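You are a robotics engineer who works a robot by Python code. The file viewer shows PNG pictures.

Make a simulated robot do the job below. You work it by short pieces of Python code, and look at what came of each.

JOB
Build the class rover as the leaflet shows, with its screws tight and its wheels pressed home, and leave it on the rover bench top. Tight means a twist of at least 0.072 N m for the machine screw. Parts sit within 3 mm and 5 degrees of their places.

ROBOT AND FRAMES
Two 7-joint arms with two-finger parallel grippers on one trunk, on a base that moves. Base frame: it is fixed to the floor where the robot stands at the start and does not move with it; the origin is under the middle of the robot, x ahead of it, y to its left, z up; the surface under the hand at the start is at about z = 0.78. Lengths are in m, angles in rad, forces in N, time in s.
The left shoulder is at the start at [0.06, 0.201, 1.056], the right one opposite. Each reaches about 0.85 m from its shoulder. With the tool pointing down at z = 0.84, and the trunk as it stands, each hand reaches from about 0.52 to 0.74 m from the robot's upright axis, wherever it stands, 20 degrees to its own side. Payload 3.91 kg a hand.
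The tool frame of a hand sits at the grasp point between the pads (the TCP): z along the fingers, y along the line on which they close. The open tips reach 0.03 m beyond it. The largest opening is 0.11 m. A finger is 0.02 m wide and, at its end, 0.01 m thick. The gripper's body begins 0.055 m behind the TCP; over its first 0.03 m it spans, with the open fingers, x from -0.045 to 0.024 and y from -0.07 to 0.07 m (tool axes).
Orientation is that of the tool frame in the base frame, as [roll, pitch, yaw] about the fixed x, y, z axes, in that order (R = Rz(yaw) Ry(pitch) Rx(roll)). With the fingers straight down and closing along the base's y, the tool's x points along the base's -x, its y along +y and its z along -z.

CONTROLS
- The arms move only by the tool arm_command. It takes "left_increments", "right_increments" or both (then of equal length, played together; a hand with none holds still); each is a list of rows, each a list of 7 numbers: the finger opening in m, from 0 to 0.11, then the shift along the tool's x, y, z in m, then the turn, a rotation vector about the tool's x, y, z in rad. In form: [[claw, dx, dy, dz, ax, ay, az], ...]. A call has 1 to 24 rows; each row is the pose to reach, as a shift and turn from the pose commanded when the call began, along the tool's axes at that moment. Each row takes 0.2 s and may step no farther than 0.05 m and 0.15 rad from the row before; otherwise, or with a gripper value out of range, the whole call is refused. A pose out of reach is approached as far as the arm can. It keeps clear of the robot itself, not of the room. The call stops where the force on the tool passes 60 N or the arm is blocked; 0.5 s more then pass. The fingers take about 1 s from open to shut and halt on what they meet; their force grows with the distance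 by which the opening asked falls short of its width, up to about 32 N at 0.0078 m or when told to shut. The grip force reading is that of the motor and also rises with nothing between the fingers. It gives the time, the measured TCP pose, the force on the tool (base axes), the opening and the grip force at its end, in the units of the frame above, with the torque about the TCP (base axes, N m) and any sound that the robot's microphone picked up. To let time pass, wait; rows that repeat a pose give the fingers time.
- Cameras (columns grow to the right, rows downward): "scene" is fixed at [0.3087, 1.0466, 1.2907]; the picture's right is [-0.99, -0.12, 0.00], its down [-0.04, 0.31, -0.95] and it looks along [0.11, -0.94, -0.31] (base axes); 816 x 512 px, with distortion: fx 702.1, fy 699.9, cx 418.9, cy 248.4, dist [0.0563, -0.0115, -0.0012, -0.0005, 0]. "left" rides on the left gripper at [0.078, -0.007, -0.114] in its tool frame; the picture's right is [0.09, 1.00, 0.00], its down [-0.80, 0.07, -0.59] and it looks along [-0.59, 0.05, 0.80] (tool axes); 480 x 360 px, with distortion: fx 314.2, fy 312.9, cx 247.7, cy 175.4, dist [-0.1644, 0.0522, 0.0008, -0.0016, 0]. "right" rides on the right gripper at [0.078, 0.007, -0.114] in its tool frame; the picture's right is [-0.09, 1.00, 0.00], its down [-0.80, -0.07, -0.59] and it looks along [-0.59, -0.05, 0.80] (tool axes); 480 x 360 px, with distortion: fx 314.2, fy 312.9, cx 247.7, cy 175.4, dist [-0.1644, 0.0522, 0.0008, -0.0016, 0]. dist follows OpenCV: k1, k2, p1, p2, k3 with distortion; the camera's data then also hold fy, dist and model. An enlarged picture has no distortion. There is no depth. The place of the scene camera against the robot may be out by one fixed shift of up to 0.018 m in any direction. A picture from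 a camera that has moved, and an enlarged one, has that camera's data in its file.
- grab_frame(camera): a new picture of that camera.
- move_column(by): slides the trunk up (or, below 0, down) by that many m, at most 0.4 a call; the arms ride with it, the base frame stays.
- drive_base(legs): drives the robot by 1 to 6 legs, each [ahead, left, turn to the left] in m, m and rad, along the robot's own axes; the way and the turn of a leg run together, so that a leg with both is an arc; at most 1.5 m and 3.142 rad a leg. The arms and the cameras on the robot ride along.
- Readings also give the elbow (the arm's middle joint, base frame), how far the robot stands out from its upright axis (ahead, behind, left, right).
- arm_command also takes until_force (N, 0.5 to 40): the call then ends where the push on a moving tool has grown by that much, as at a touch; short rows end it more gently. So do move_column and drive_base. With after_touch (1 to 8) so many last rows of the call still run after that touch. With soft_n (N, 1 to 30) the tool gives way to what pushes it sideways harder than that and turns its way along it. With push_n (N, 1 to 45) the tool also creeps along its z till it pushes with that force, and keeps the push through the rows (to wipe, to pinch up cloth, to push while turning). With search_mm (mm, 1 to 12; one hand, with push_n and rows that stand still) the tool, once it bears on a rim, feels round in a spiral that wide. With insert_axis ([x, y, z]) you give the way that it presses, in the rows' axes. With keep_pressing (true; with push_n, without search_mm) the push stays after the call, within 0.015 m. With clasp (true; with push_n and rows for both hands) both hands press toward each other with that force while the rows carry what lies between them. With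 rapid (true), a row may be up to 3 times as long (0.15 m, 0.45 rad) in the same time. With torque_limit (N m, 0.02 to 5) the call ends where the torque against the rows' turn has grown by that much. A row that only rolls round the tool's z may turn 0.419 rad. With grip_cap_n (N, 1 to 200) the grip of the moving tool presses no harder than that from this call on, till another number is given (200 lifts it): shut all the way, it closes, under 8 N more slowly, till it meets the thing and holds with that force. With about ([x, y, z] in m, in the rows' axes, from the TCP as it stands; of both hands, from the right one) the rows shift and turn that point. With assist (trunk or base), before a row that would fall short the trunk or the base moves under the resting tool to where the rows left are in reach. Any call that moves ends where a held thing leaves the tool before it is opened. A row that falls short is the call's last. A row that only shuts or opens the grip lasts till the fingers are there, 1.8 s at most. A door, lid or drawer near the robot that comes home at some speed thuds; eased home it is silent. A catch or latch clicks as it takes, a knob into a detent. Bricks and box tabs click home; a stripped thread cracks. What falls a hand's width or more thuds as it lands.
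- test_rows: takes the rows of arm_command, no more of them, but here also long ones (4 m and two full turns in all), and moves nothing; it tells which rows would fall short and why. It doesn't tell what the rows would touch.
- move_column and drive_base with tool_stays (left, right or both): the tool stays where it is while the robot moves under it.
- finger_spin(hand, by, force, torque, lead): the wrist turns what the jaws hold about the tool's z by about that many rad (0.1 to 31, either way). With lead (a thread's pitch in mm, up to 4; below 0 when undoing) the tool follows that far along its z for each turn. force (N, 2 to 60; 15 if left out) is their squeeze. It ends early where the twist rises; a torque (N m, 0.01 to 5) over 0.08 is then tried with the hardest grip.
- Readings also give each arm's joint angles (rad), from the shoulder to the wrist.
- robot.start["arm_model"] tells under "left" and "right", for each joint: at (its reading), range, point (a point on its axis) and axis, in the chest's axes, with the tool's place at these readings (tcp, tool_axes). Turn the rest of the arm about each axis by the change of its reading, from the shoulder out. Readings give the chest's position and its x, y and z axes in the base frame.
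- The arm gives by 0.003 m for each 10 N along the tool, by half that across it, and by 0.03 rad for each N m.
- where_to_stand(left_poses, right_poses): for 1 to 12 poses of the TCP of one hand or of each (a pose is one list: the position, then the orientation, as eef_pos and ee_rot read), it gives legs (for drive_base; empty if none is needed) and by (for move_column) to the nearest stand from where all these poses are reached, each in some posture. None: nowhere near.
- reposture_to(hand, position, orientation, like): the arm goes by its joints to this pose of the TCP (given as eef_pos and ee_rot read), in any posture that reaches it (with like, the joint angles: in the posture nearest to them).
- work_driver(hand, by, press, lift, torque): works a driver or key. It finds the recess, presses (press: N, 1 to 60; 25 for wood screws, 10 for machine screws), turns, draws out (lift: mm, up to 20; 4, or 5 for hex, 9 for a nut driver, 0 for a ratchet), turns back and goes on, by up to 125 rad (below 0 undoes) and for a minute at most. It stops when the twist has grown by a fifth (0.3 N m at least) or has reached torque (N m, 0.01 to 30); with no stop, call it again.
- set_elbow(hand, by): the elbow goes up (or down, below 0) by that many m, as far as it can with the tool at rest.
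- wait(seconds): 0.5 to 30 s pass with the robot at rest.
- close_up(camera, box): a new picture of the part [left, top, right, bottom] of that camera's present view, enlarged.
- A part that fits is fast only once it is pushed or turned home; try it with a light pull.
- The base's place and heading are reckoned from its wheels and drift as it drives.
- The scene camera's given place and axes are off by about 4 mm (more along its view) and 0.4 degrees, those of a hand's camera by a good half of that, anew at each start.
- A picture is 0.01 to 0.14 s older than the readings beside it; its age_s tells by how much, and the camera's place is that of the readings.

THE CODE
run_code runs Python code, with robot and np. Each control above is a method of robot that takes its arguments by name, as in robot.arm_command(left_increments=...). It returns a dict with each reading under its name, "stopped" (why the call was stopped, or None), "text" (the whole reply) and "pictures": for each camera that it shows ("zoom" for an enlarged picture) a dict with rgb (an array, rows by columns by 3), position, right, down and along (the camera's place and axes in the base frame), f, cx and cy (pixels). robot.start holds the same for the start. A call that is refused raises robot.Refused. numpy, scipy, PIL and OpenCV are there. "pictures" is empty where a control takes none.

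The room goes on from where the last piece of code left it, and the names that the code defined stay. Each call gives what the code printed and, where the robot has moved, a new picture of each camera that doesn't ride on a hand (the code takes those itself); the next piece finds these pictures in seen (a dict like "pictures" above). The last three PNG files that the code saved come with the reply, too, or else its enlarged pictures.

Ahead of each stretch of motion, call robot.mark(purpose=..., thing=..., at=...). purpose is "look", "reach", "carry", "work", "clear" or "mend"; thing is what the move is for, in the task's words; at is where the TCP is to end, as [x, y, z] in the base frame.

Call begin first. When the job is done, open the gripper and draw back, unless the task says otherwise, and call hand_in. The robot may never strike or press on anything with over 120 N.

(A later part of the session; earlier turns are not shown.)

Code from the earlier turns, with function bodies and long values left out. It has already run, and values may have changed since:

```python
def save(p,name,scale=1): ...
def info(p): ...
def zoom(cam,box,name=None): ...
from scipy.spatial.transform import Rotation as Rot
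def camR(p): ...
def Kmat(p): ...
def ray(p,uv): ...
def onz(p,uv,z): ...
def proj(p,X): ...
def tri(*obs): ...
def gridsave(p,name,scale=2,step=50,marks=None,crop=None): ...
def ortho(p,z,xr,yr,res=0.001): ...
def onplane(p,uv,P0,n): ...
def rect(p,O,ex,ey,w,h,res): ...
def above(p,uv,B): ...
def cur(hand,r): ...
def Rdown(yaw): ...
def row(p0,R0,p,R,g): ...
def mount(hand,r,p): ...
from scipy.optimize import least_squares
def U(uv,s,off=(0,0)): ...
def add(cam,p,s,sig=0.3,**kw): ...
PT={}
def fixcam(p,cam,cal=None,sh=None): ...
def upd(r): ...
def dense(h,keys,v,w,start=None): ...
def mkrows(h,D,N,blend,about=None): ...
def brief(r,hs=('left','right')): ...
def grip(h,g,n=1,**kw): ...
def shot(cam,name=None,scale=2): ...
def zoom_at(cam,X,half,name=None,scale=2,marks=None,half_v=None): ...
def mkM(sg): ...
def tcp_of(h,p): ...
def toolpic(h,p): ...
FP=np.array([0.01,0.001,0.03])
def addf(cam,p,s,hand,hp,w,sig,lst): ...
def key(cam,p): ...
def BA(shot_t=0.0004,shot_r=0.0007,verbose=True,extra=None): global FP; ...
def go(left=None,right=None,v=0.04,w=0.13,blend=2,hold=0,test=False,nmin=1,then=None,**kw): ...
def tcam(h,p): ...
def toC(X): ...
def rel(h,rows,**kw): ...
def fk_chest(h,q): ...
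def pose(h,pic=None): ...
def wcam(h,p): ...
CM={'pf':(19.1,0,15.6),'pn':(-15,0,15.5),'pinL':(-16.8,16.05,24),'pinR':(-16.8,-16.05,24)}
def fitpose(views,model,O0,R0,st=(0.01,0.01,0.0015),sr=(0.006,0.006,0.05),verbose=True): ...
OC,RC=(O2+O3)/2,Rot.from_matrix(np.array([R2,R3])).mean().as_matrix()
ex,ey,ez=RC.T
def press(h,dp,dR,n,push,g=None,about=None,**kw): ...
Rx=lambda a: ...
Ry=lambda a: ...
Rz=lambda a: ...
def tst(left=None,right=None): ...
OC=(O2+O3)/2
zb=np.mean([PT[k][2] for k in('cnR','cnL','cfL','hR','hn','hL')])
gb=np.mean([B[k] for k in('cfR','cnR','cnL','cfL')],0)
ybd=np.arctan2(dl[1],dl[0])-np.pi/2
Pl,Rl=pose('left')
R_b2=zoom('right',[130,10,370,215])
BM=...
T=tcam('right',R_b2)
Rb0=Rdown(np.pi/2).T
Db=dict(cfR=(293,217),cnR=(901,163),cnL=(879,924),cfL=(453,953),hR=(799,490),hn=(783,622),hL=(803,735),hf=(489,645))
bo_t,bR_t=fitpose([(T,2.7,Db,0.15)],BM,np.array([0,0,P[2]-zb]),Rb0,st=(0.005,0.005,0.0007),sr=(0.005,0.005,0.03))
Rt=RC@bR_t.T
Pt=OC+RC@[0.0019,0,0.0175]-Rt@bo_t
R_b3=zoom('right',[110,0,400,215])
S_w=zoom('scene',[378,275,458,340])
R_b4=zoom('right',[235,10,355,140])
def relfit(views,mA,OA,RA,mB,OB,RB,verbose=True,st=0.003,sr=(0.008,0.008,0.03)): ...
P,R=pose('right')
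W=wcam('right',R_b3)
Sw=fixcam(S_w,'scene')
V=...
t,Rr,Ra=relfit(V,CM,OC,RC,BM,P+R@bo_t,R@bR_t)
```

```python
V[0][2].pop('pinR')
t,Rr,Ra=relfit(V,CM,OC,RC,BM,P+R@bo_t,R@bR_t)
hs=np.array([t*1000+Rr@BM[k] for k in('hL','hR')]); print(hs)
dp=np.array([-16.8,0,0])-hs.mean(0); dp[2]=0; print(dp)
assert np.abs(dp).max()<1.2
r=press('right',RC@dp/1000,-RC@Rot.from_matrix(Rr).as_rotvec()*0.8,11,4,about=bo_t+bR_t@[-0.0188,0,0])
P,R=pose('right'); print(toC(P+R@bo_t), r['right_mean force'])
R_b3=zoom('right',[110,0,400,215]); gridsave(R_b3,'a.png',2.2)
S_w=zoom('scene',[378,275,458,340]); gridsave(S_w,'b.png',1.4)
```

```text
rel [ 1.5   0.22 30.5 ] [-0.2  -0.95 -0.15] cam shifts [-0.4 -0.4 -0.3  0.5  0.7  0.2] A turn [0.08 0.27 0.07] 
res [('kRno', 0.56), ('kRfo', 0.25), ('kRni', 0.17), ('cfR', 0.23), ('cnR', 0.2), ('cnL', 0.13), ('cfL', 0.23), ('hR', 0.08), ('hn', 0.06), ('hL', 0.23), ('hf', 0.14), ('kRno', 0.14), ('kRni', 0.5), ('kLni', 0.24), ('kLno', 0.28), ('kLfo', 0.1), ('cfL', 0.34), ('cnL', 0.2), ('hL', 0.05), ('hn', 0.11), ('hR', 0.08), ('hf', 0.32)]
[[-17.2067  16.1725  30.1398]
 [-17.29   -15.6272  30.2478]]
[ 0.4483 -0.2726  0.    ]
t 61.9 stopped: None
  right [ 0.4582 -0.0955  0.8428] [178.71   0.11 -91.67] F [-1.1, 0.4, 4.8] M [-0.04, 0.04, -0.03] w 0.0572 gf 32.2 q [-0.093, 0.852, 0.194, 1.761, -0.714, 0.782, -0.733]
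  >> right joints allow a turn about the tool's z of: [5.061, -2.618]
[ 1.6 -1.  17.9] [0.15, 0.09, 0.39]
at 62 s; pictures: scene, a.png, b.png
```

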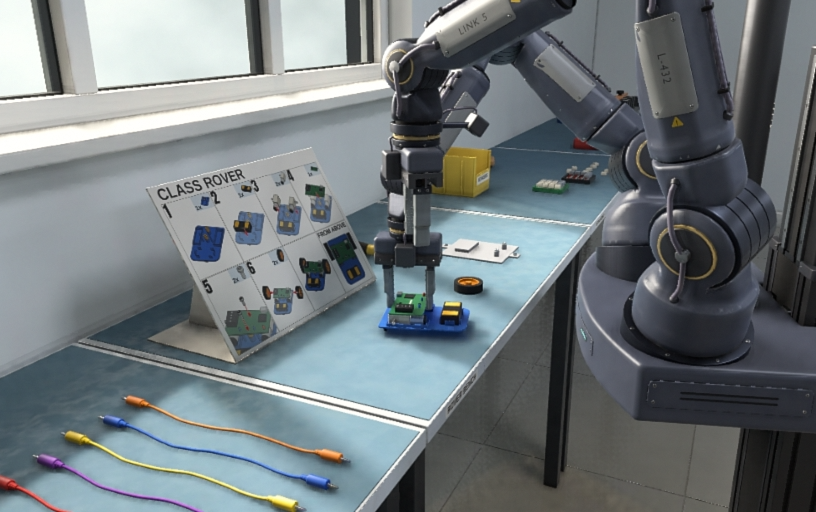

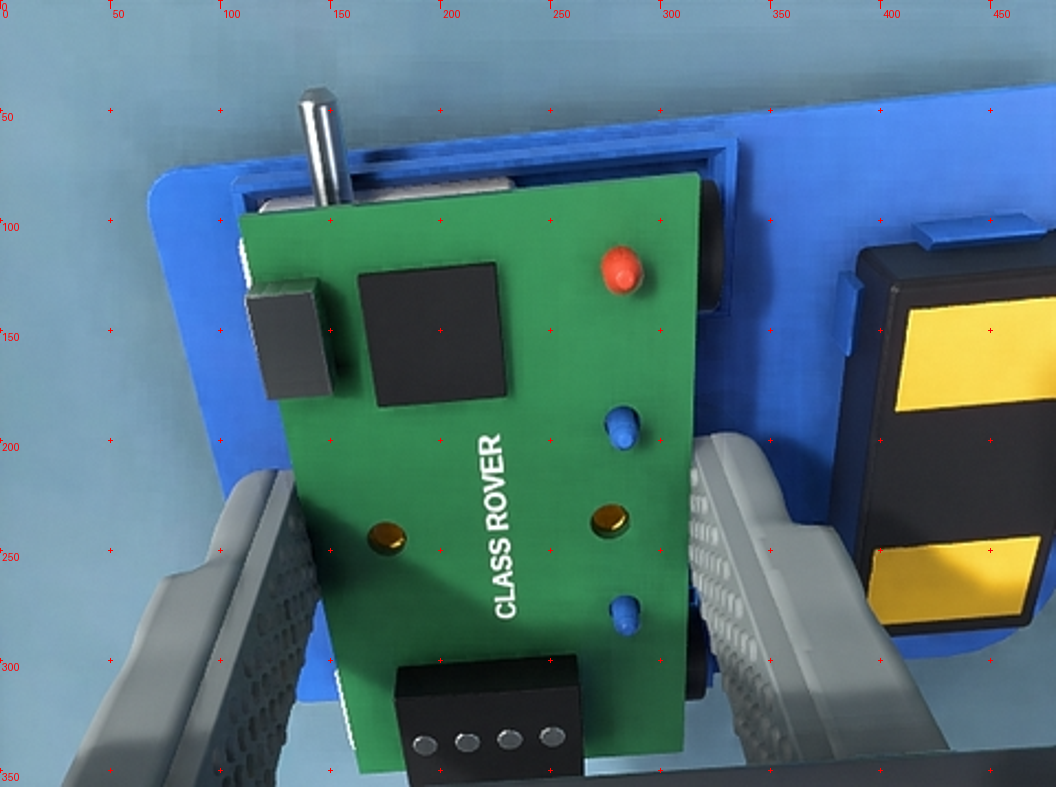

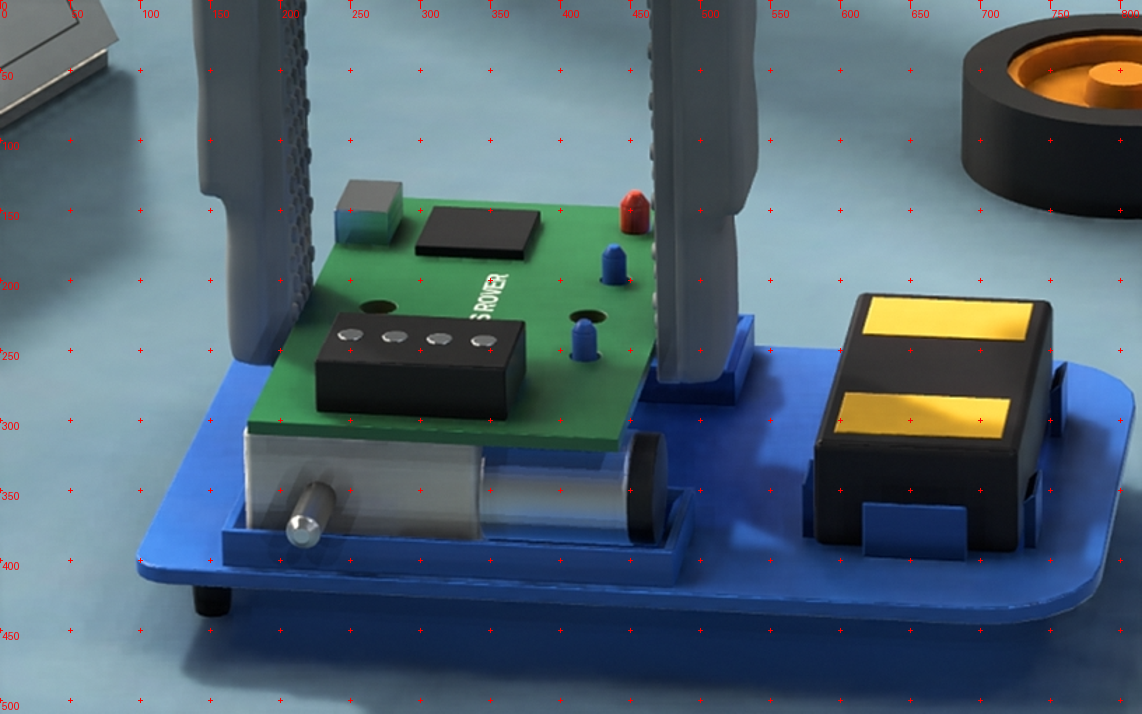

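```python
robot.mark(purpose='clear',thing='board',at=[0.458,-0.095,0.885])
r=rel('right',[[0.068,0,0,-0.001,0,0,0]])
P,R=pose('right'); s1=PT['s1'].copy(); s2=PT['s2'].copy(); Rs=Rdown(np.radians(83))
robot.mark(purpose='reach',thing='screw',at=[s1[0],s1[1],0.828])
r=go(right=[(P+[0,0,0.04],None,None,0.025),([s1[0]+0.01,s1[1]+0.03,0.88],Rs,0.022),([s1[0],s1[1],0.840],None,None,0.02)])
R_s=zoom_at('right',s1,45,'a.png',2.5,marks=[s1])
S_s=zoom_at('scene',s1,28,'b.png',1.4,marks=[s1])
S_w=zoom('scene',[378,275,458,340]); gridsave(S_w,'c.png',1.6)
```

```text
t 62.7 stopped: None
  right [ 0.458  -0.0951  0.8435] [178.65   0.06 -91.67] F [-0.6, -0.2, 0.2] M [0.01, 0.01, 0.01] w 0.0685 gf 0.1 q [-0.093, 0.853, 0.192, 1.761, -0.714, 0.78, -0.733]
  >> right joints allow a turn about the tool's z of: [5.061, -2.618]
t 67.2 stopped: None
  right [ 0.3129 -0.4846  0.8405] [179.62   0.11 -97.  ] F [0.0, 0.1, -0.4] M [-0.01, 0.04, -0.01] w 0.0228 gf 0.1 q [0.894, 0.449, 0.098, 1.897, -0.518, 0.602, -1.854]
  >> right joints allow a turn about the tool's z of: [6.109, -1.571]
  pose right [ 0.3139 -0.4849  0.8399] err [ 0.7 -0.1 -0.1] [ 0.07  0.28 -0.06]
at 67 s; pictures: scene, a.png, b.png, c.png
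```

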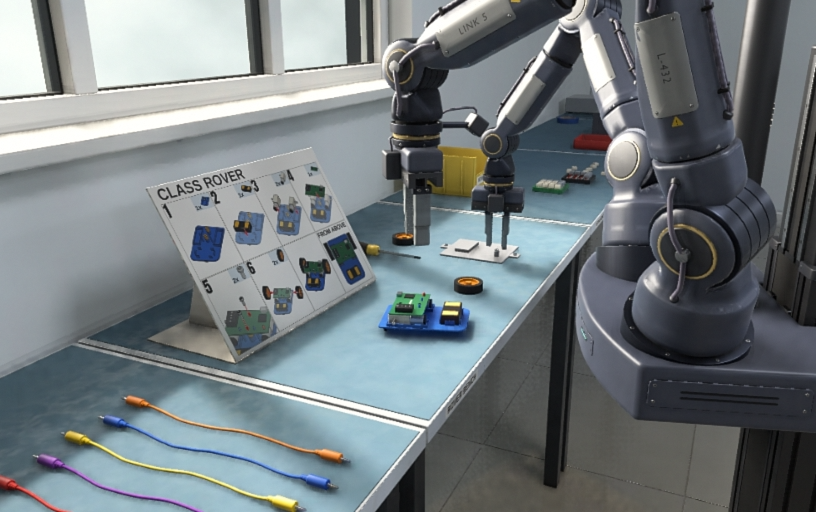

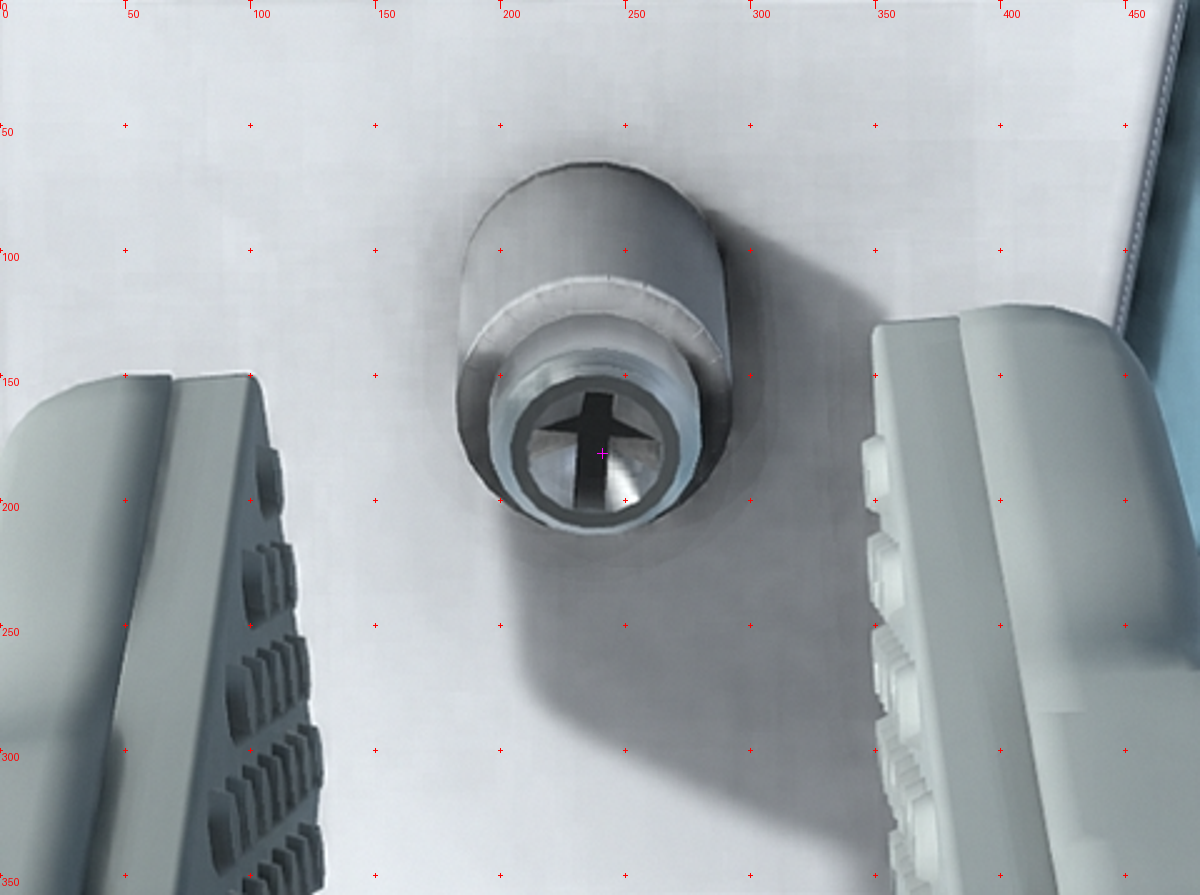

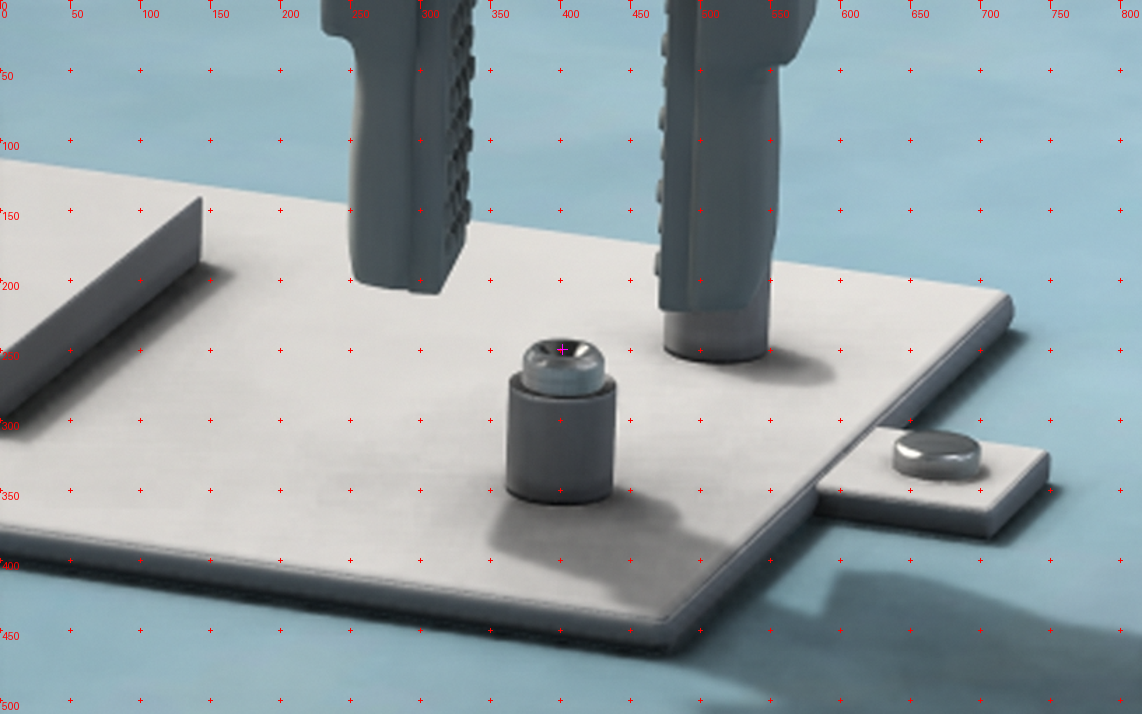

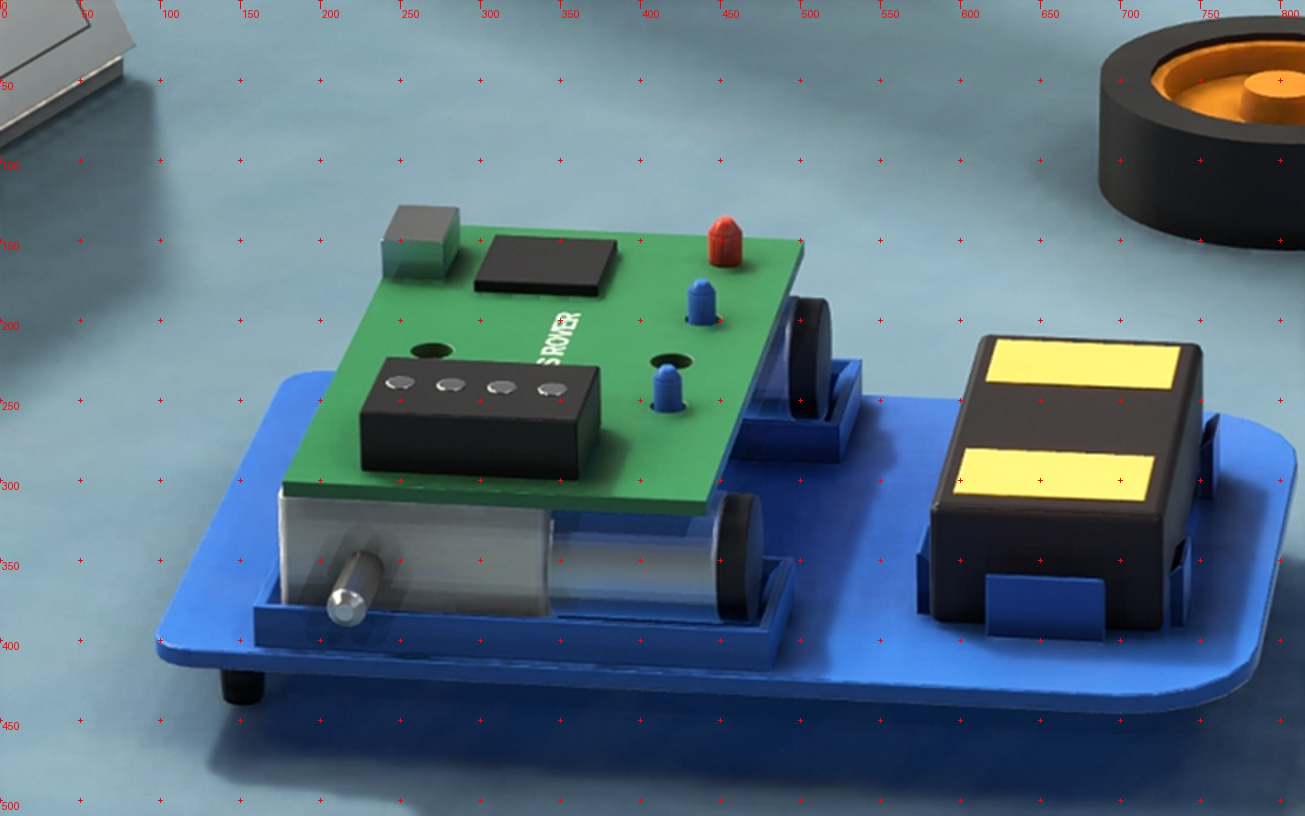

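```python
def scene_in_tool(h,S,s,w,lst,pic=None):
    "scene camera in the tool's frame, shifted so that the seen fingertips fit"
    P,R=pose(h); c=fixcam(S,'scene'); q=dict(c); q['position']=R.T@(c['position']-P); q['right'],q['down'],q['along']=(R.T@camR(c)).T
    ds=[]
    for sx,sy,uv in lst:
        X=np.array([sx*FP[0],sy*(w/2+FP[1]),FP[2]]); o,v=ray(q,U(uv,s)); d=X-o; ds.append(d-v*(d@v))
    print('finger shifts',np.round(np.array(ds)*1000,2).tolist()); q['position']=q['position']+np.mean(ds,0); return q
St=scene_in_tool('right',S_s,1.4,0.0224,[(-1,-1,(439,293)),(1,-1,(466,243)),(-1,1,(660,308))]); T=tcam('right',R_s)
X,e=tri((St,U((564,349),1.4)),(T,U((595,452),2.5))); print('head top',X*1000,e)
X2,e=tri((St,U((562,384),1.4)),(T,U((595,402),2.5))); print('sleeve top',X2*1000,e)
print(onz(T,U((253,375),2.5),FP[2])*1000,onz(T,U((874,325),2.5),FP[2])*1000)
```

```text
finger shifts [[-0.07, 0.07, 0.25], [-0.04, -0.09, 0.08], [-0.15, -0.42, 0.3]]
head top [ 0.5726  0.522  38.654 ] [0.0, 0.0]
sleeve top [ 0.8058  0.4791 42.8389] [0.1, 0.1]
[  9.6121 -12.276   29.8767] [ 9.6273 12.2449 29.8767]
at 67 s; pictures: none, as the robot has not moved
```

```python
P,R=pose('right'); tg=P+R@[0.0006,0.0005,0.0123]
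r=go(right=[(tg,Rs,0.016)],v=0.005)
R_s=zoom_at('right',s1,45,'a.png',2.5)
S_s=zoom_at('scene',s1,24,'b.png',1.4)
```

```text
t 69.1 stopped: None
  right [ 0.3136 -0.4861  0.8273] [-179.91   -0.23  -96.94] F [-0.4, -0.2, 0.1] M [0.02, -0.02, -0.04] w 0.0158 gf 0.0 q [0.894, 0.478, 0.084, 1.901, -0.536, 0.562, -1.845]
  >> right joints allow a turn about the tool's z of: [6.283, -1.571]
  pose right [ 0.3134 -0.486   0.8274] err [ 0.2 -0.6 -0.2] [-0.21 -0.06  0.02]
at 69 s; pictures: scene, a.png, b.png
```

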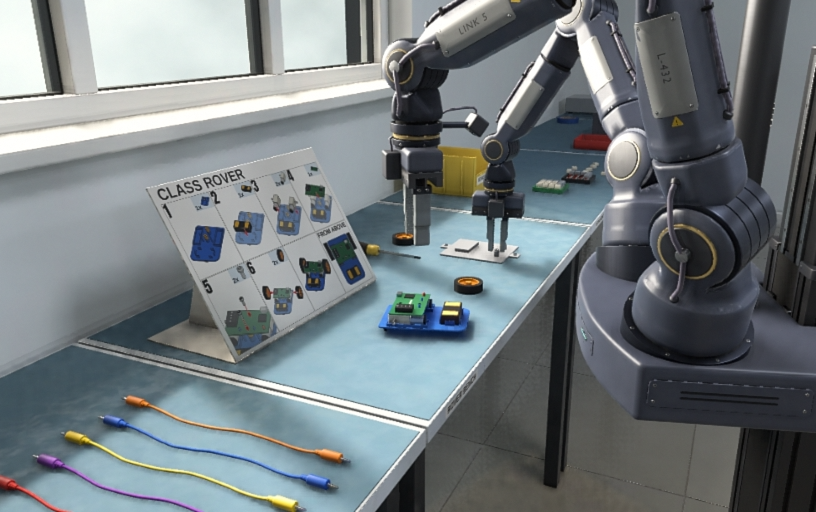

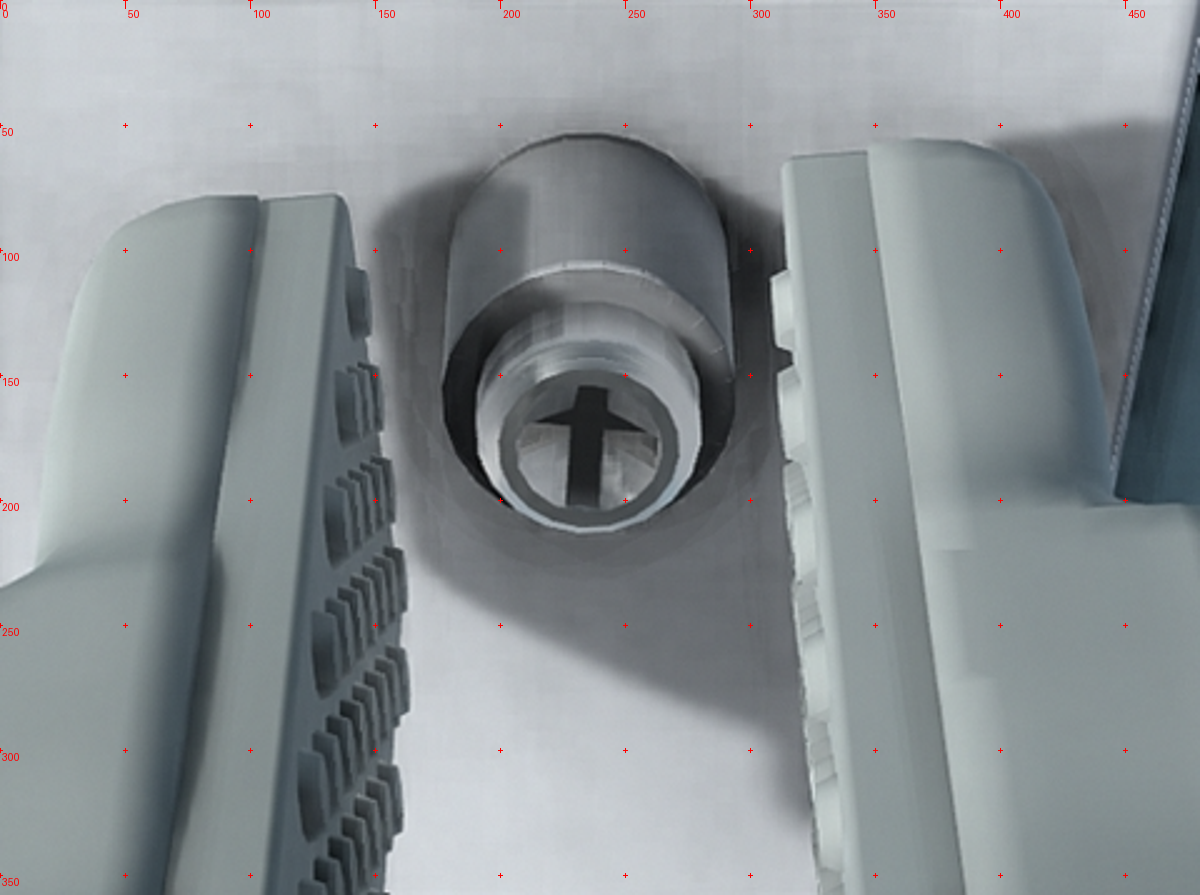

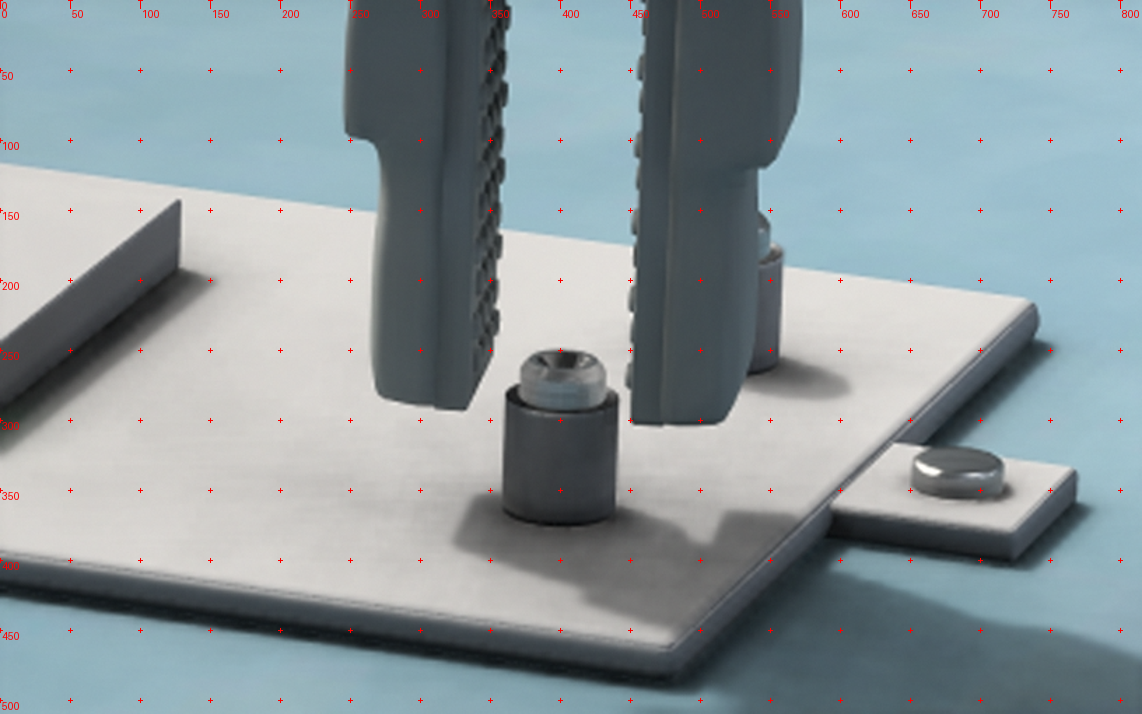

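```python
St=scene_in_tool('right',S_s,1.4,0.016,[(-1,-1,(467,409)),(1,-1,(494,355)),(-1,1,(632,423))]); T=tcam('right',R_s)
X,e=tri((St,U((563,360),1.4)),(T,U((589,448),2.5))); print('head top',X*1000,e)
X2,e=tri((St,U((561,396),1.4)),(T,U((589,393),2.5))); print('sleeve top',X2*1000,e)
if 0.0301<X2[2]<0.0312 and abs(X[1])<0.0008:
    r=grip('right',0.0)
    R_s=zoom_at('right',s1,45,'a.png',2)
```

```text
finger shifts [[-0.29, -0.57, 0.65], [-0.22, -0.66, 0.41], [-0.23, -0.34, 0.56]]
head top [-0.641   0.0825 26.5501] [0.1, 0.1]
sleeve top [-0.4066  0.0537 30.6298] [0.2, 0.2]
t 69.7 stopped: None
  right [ 0.3136 -0.486   0.8273] [-179.68   -0.17  -97.17] F [0.0, -0.9, 0.1] M [-0.04, 0.06, 0.02] w 0.0076 gf 31.9 q [0.901, 0.476, 0.089, 1.902, -0.531, 0.557, -1.852]
  >> right joints allow a turn about the tool's z of: [6.283, -1.571]
at 70 s; pictures: scene, a.png
```

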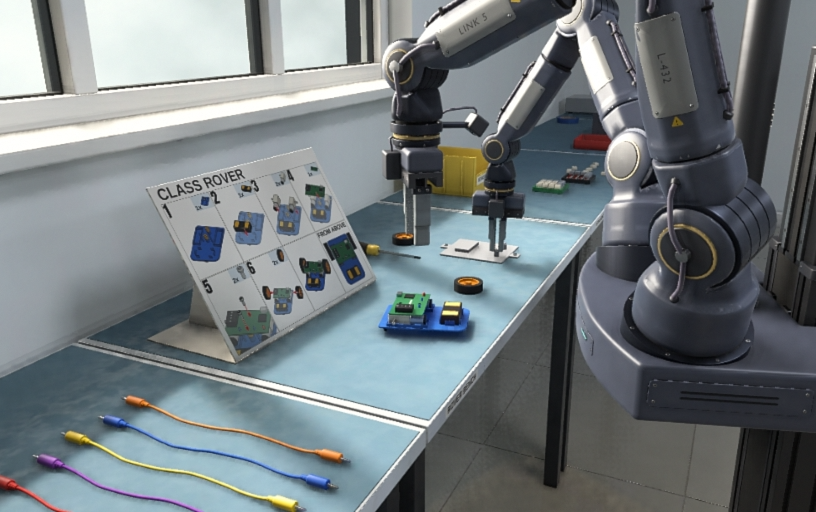

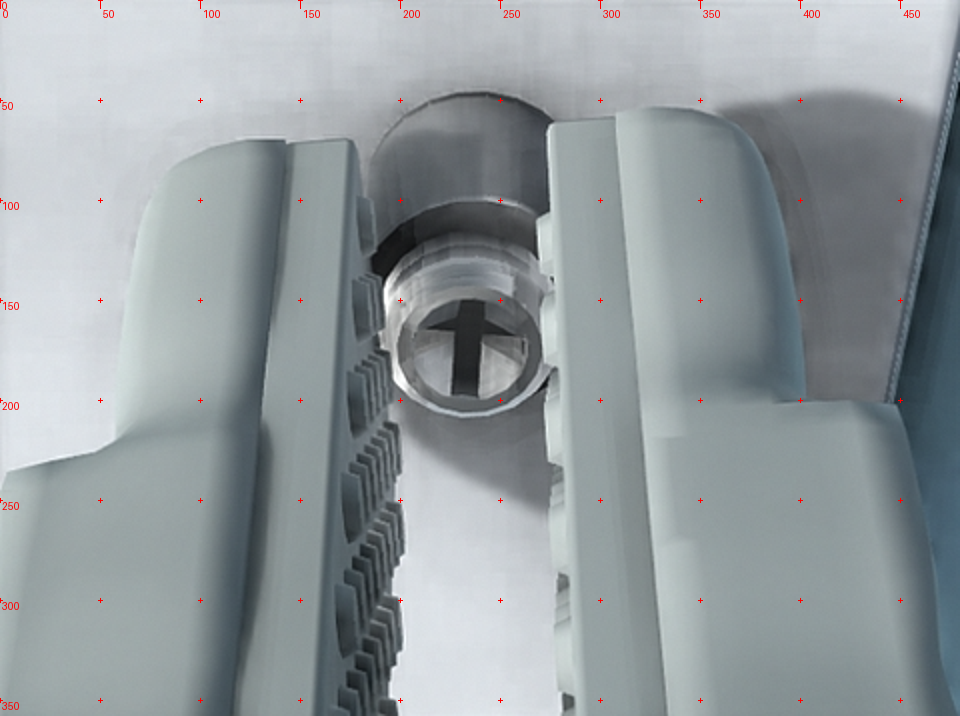

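```python
P,R=pose('right'); Rt=RC@Rdown(np.pi/2); scr_t=np.array([-0.0005,0,0.043])
Pt=OC+RC@[0.0191,0,0.0175]-Rt@scr_t
robot.mark(purpose='carry',thing='screw',at=Pt.tolist())
r=go(right=[(P+[0,0,0.022],None,None,0.008),(P+[0,0.005,0.06],None),(Pt+[0,-0.03,0.035],Rt),(Pt+ez*0.02,None),(Pt+ez*0.006,None,None,0.01)])
Xh=OC+RC@[0.0191,0,0.0175]
R_s=zoom_at('right',Xh+[0,0,0.006],50,'a.png',2.5,marks=[Xh])
S_s=zoom_at('scene',Xh+[0,0,0.006],24,'b.png',1.4,marks=[Xh])
```

```text
t 73.9 stopped: None
  right [ 0.4758 -0.0952  0.8694] [179.11  -0.11 -91.9 ] F [0.6, 0.1, 0.6] M [-0.02, 0.0, 0.01] w 0.0076 gf 32.5 q [-0.084, 0.826, 0.23, 1.702, -0.689, 0.866, -0.766]
  >> right joints allow a turn about the tool's z of: [5.061, -2.443]
  pose right [ 0.4752 -0.0951  0.87  ] err [-0.7  1.6  1.3] [ 0.15  0.17 -0.08]
at 74 s; pictures: scene, a.png, b.png
```

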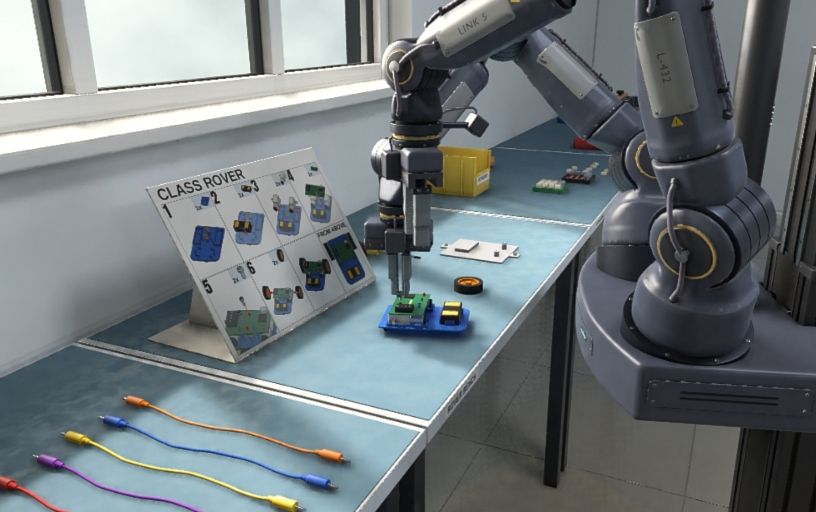

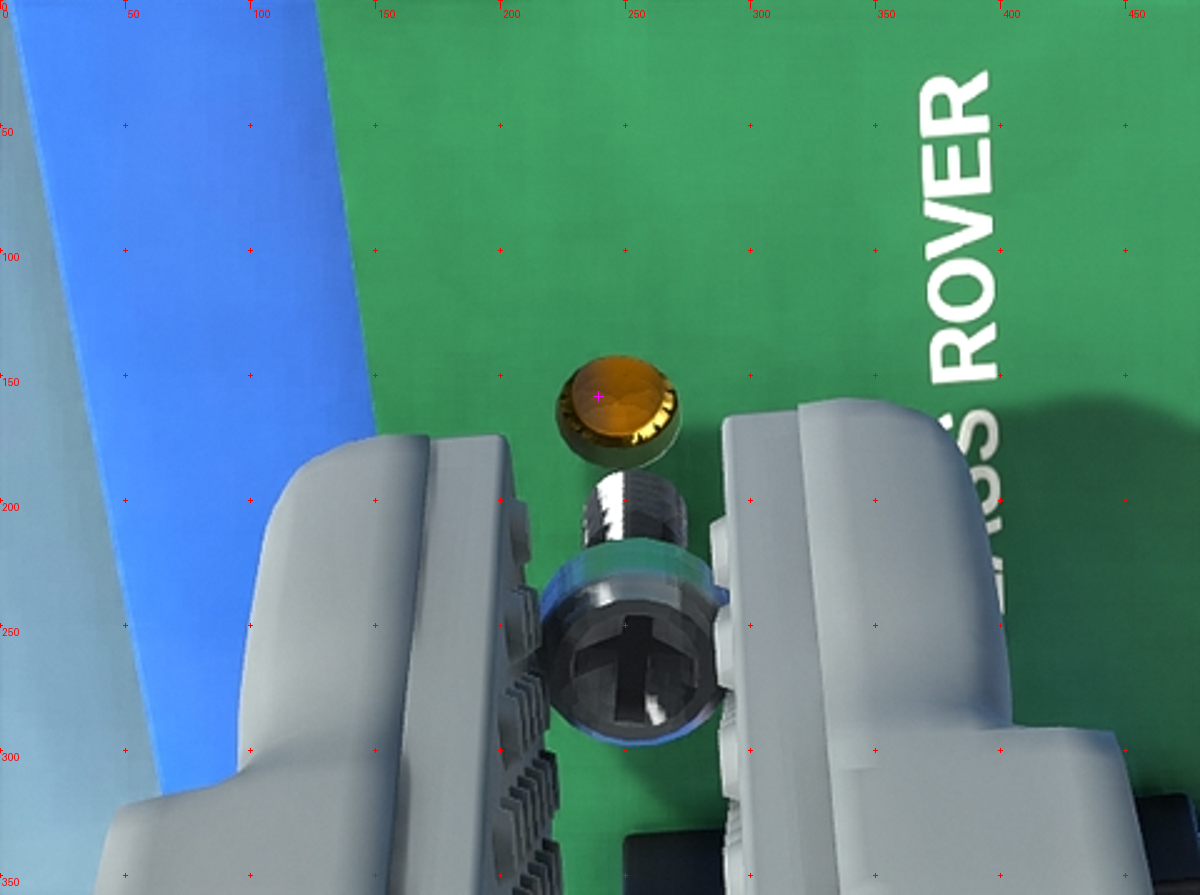

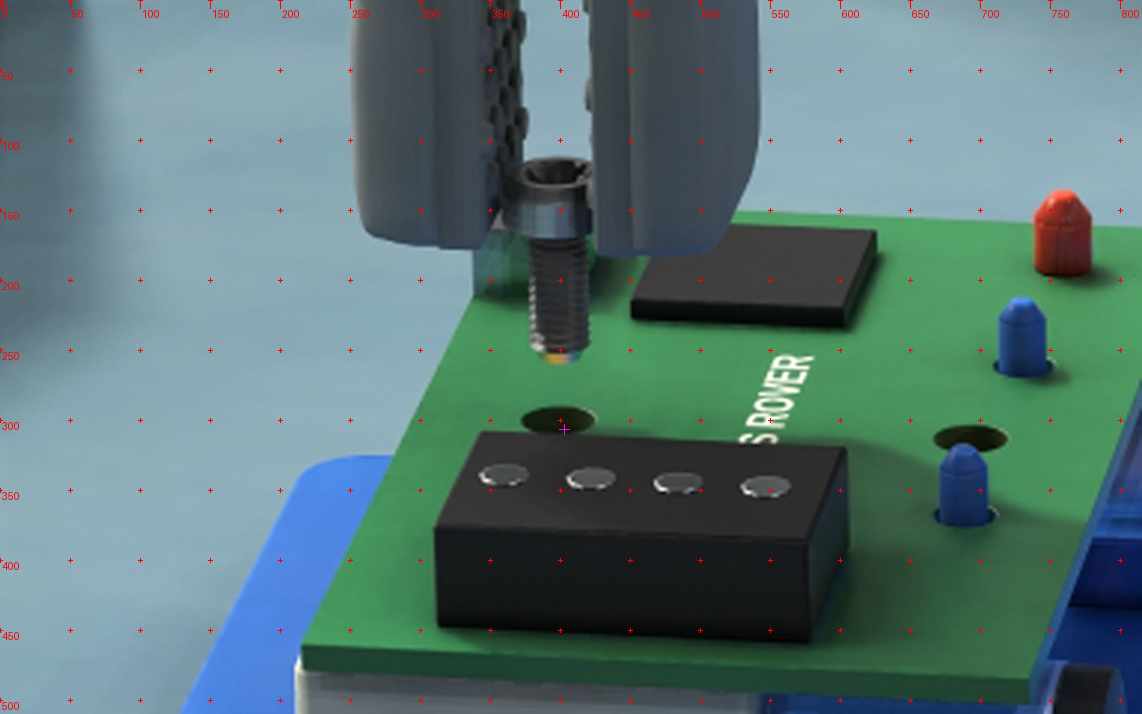

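```python
St=scene_in_tool('right',S_s,1.4,0.0077,[(-1,-1,(484,249)),(-1,1,(599,256))]); T=tcam('right',R_s)
Xa,e=tri((St,U((557,172),1.4)),(T,U((633,667),2.5))); print('head top',Xa*1000,e)
Xb,e=tri((St,U((559,342),1.4)),(T,U((635,514),2.5))); print('shank end',Xb*1000,e)
Xc,e=tri((St,U((559,420),1.4)),(T,U((619,411),2.5))); print('hole',Xc*1000,e)
print('tip',above(St,U((558,355),1.4),Xb)*1000)
P,R=pose('right'); print(toC(P+R@Xc))
for k,u in dict(pinR=(1021,299),pinL=(963,446),hn=(971,438)).items():
    print(k,onplane(St,U(u,1.4),Xc+[{'pinR':0.016,'pinL':-0.016,'hn':0}[k],0,0],np.array([1.,0,0]))*1000)
```

```text
finger shifts [[0.22, 0.46, -0.32], [0.25, 0.35, -0.45]]
head top [-0.5326 -0.1696 26.5479] [0.2, 0.2]
shank end [-0.6171 -0.1686 41.3745] [0.3, 0.3]
hole [ 1.1778 -0.7178 48.9777] [0.2, 0.2]
tip [-0.689  -0.5488 42.4748]
[18.9 -0.  18.8]
pinR [17.1778 34.9064 42.9445]
pinL [-14.8222  35.0225  42.85  ]
hn [ 1.1778 33.1377 48.8099]
at 74 s; pictures: none, as the robot has not moved
```

```python
P0,R=pose('right')
r=press('right',R@[0.0018,-0.00055,0],[0,0,0],9,3)
P,R=pose('right'); print((P-P0)@R*1000, r['right_mean force'])
R_s=zoom_at('right',Xh+[0,0,0.004],50,'a.png',2)
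S_s=zoom_at('scene',Xh+[0,0,0.006],24,'b.png',1.4)
```

```text
t 76.0 stopped: None
  right [ 0.4738 -0.0963  0.861 ] [179.11   0.   -91.9 ] F [-0.1, -0.4, 1.7] M [-0.01, 0.0, 0.03] w 0.0076 gf 31.2 q [-0.08, 0.841, 0.222, 1.705, -0.7, 0.843, -0.764]
  >> right joints allow a turn about the tool's z of: [5.061, -2.443]
[1.5823 0.5665 9.8859] [-0.05, 0.2, 0.15]
at 76 s; pictures: scene, a.png, b.png
```

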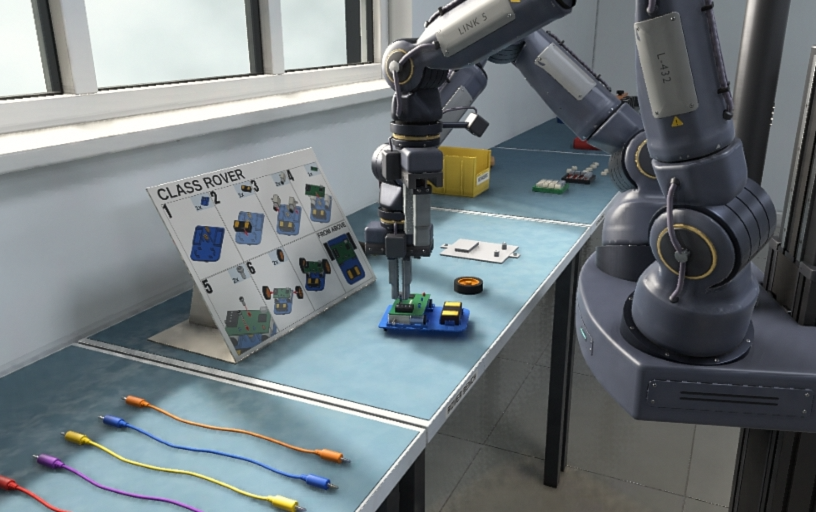

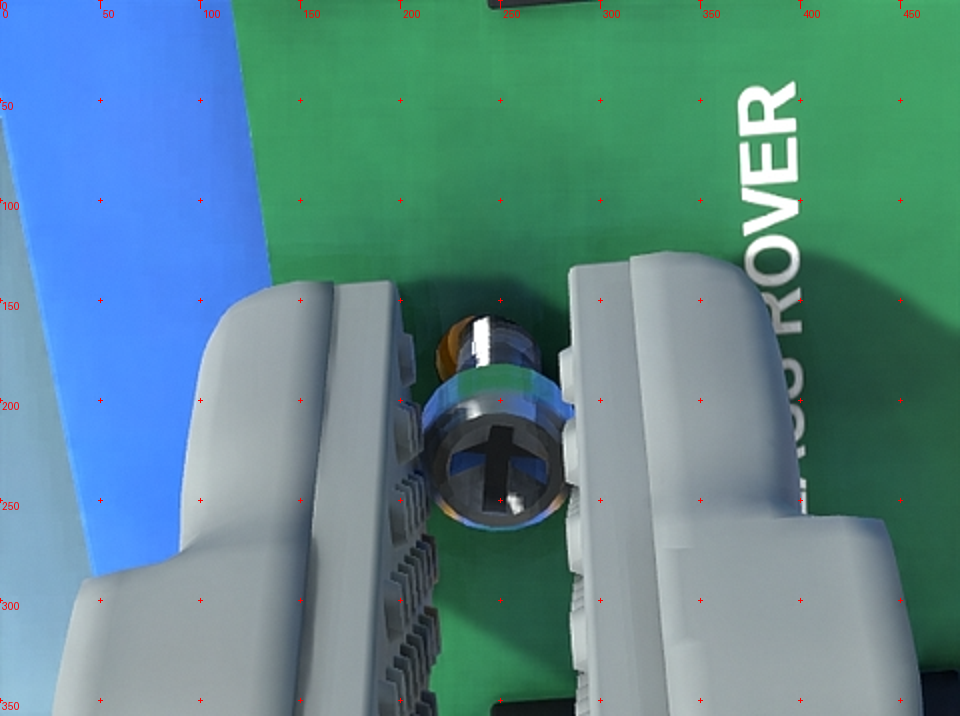

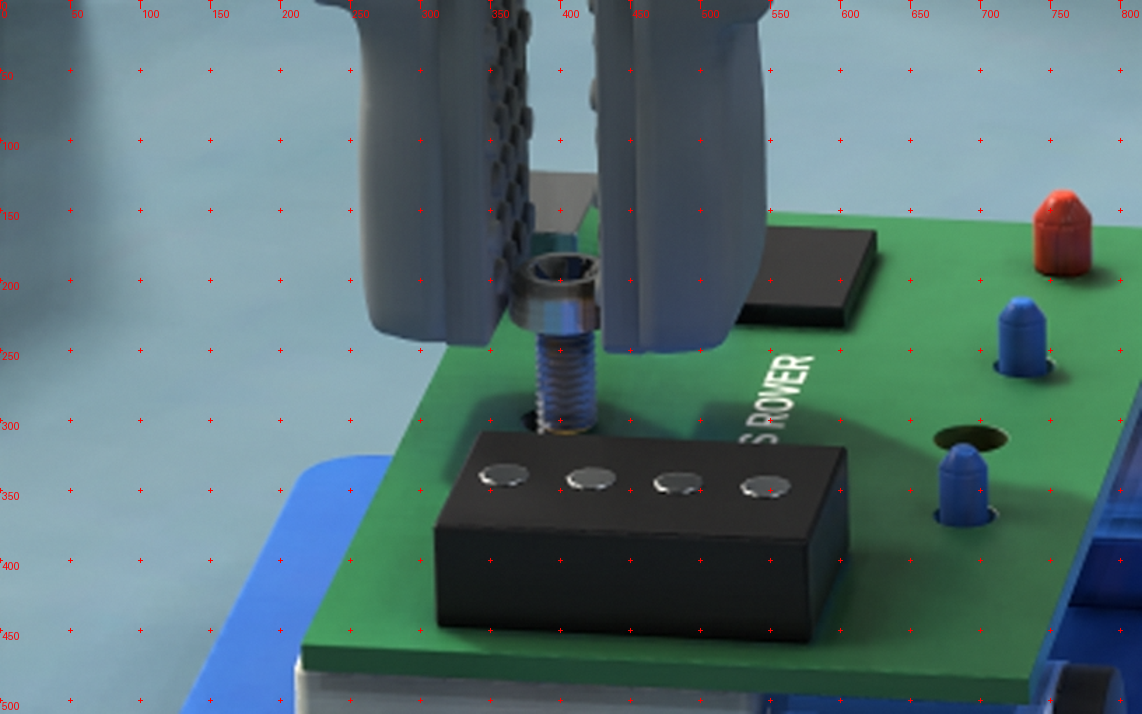

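```python
r=press('right',R@[0,-0.0007,0],[0,0,0],4,3)
P,R=pose('right'); print((P-P0)@R*1000, r['right_mean force'])
R_s=zoom_at('right',Xh+[0,0,0.004],50,'a.png',2)
S_s=zoom_at('scene',Xh+[0,0,0.006],24,'b.png',1.4)
```

```text
t 77.3 stopped: None
  right [ 0.4762 -0.0965  0.8566] [179.11   0.   -91.9 ] F [-1.4, 1.8, 0.3] M [0.05, 0.04, 0.02] w 0.0076 gf 32.4 q [-0.079, 0.852, 0.218, 1.698, -0.702, 0.84, -0.764]
  >> right joints allow a turn about the tool's z of: [5.061, -2.443]
[ 2.1155 -0.9987 13.6549] [-0.35, -0.08, -0.09]
at 77 s; pictures: scene, a.png, b.png
```

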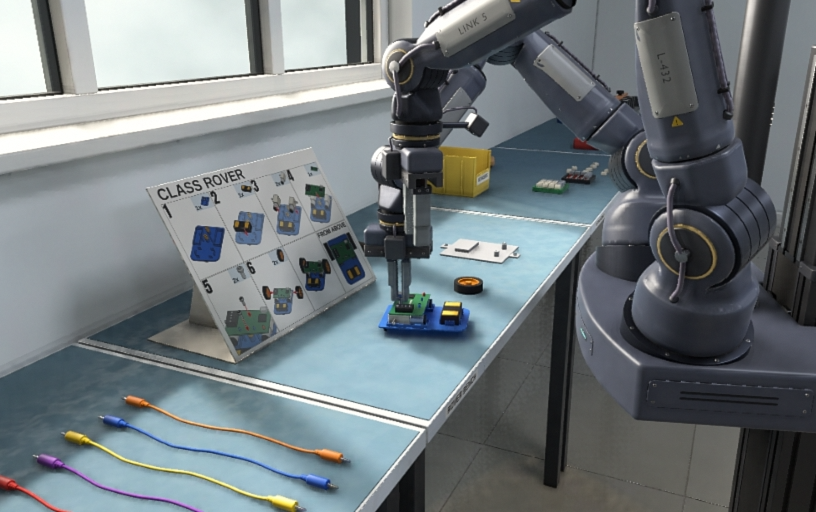

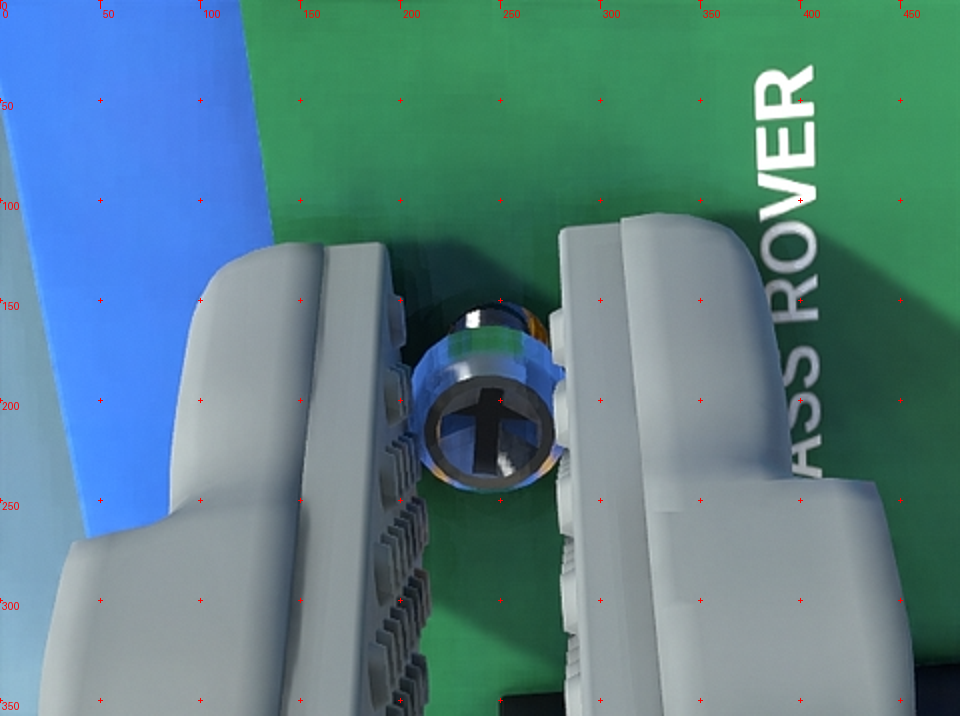

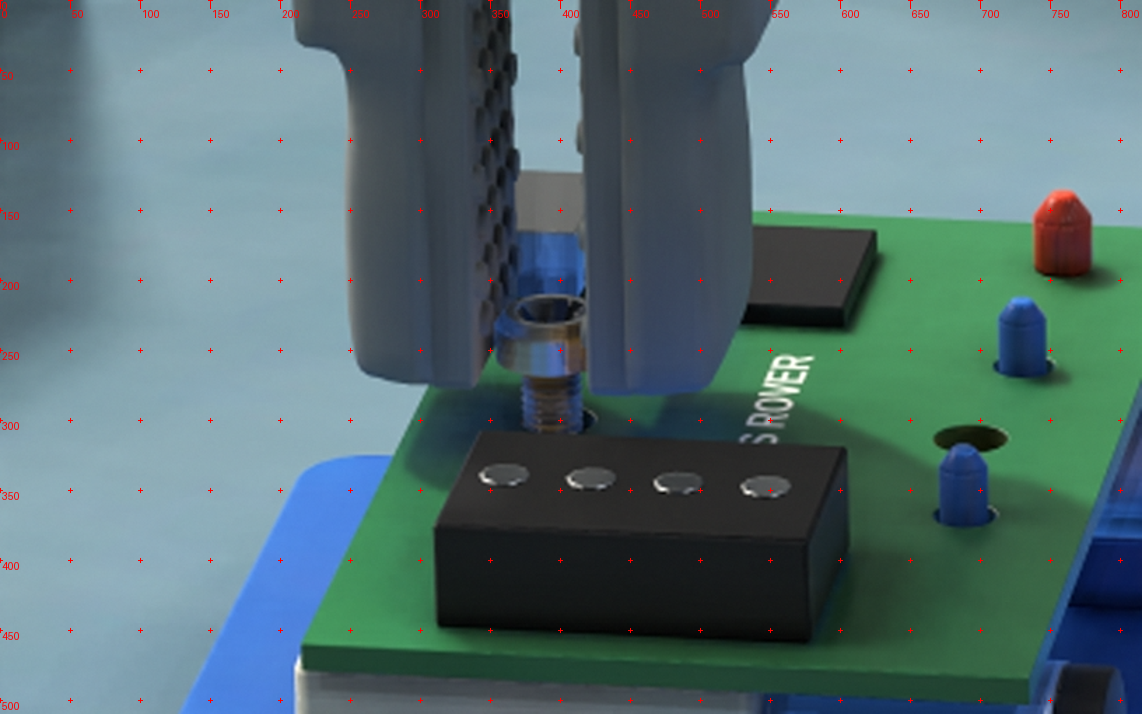

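```python
r=press('right',R@[-0.0003,0.0003,0],[0,0,0],5,3)
P,R=pose('right'); print((P-P0)@R*1000, r['right_mean force'])
R_s=zoom_at('right',Xh+[0,0,0.004],50,'a.png',2)
S_s=zoom_at('scene',Xh+[0,0,0.006],24,'b.png',1.4)
```

```text
t 78.4 stopped: None
  right [ 0.4759 -0.0968  0.8526] [179.34  -0.11 -91.96] F [-0.1, -1.0, 3.7] M [-0.02, 0.04, 0.01] w 0.0076 gf 31.7 q [-0.079, 0.857, 0.215, 1.7, -0.707, 0.831, -0.761]
  >> right joints allow a turn about the tool's z of: [5.061, -2.443]
[ 2.2549 -0.9143 16.9046] [0.26, -0.06, 1.26]
at 78 s; pictures: scene, a.png, b.png
```

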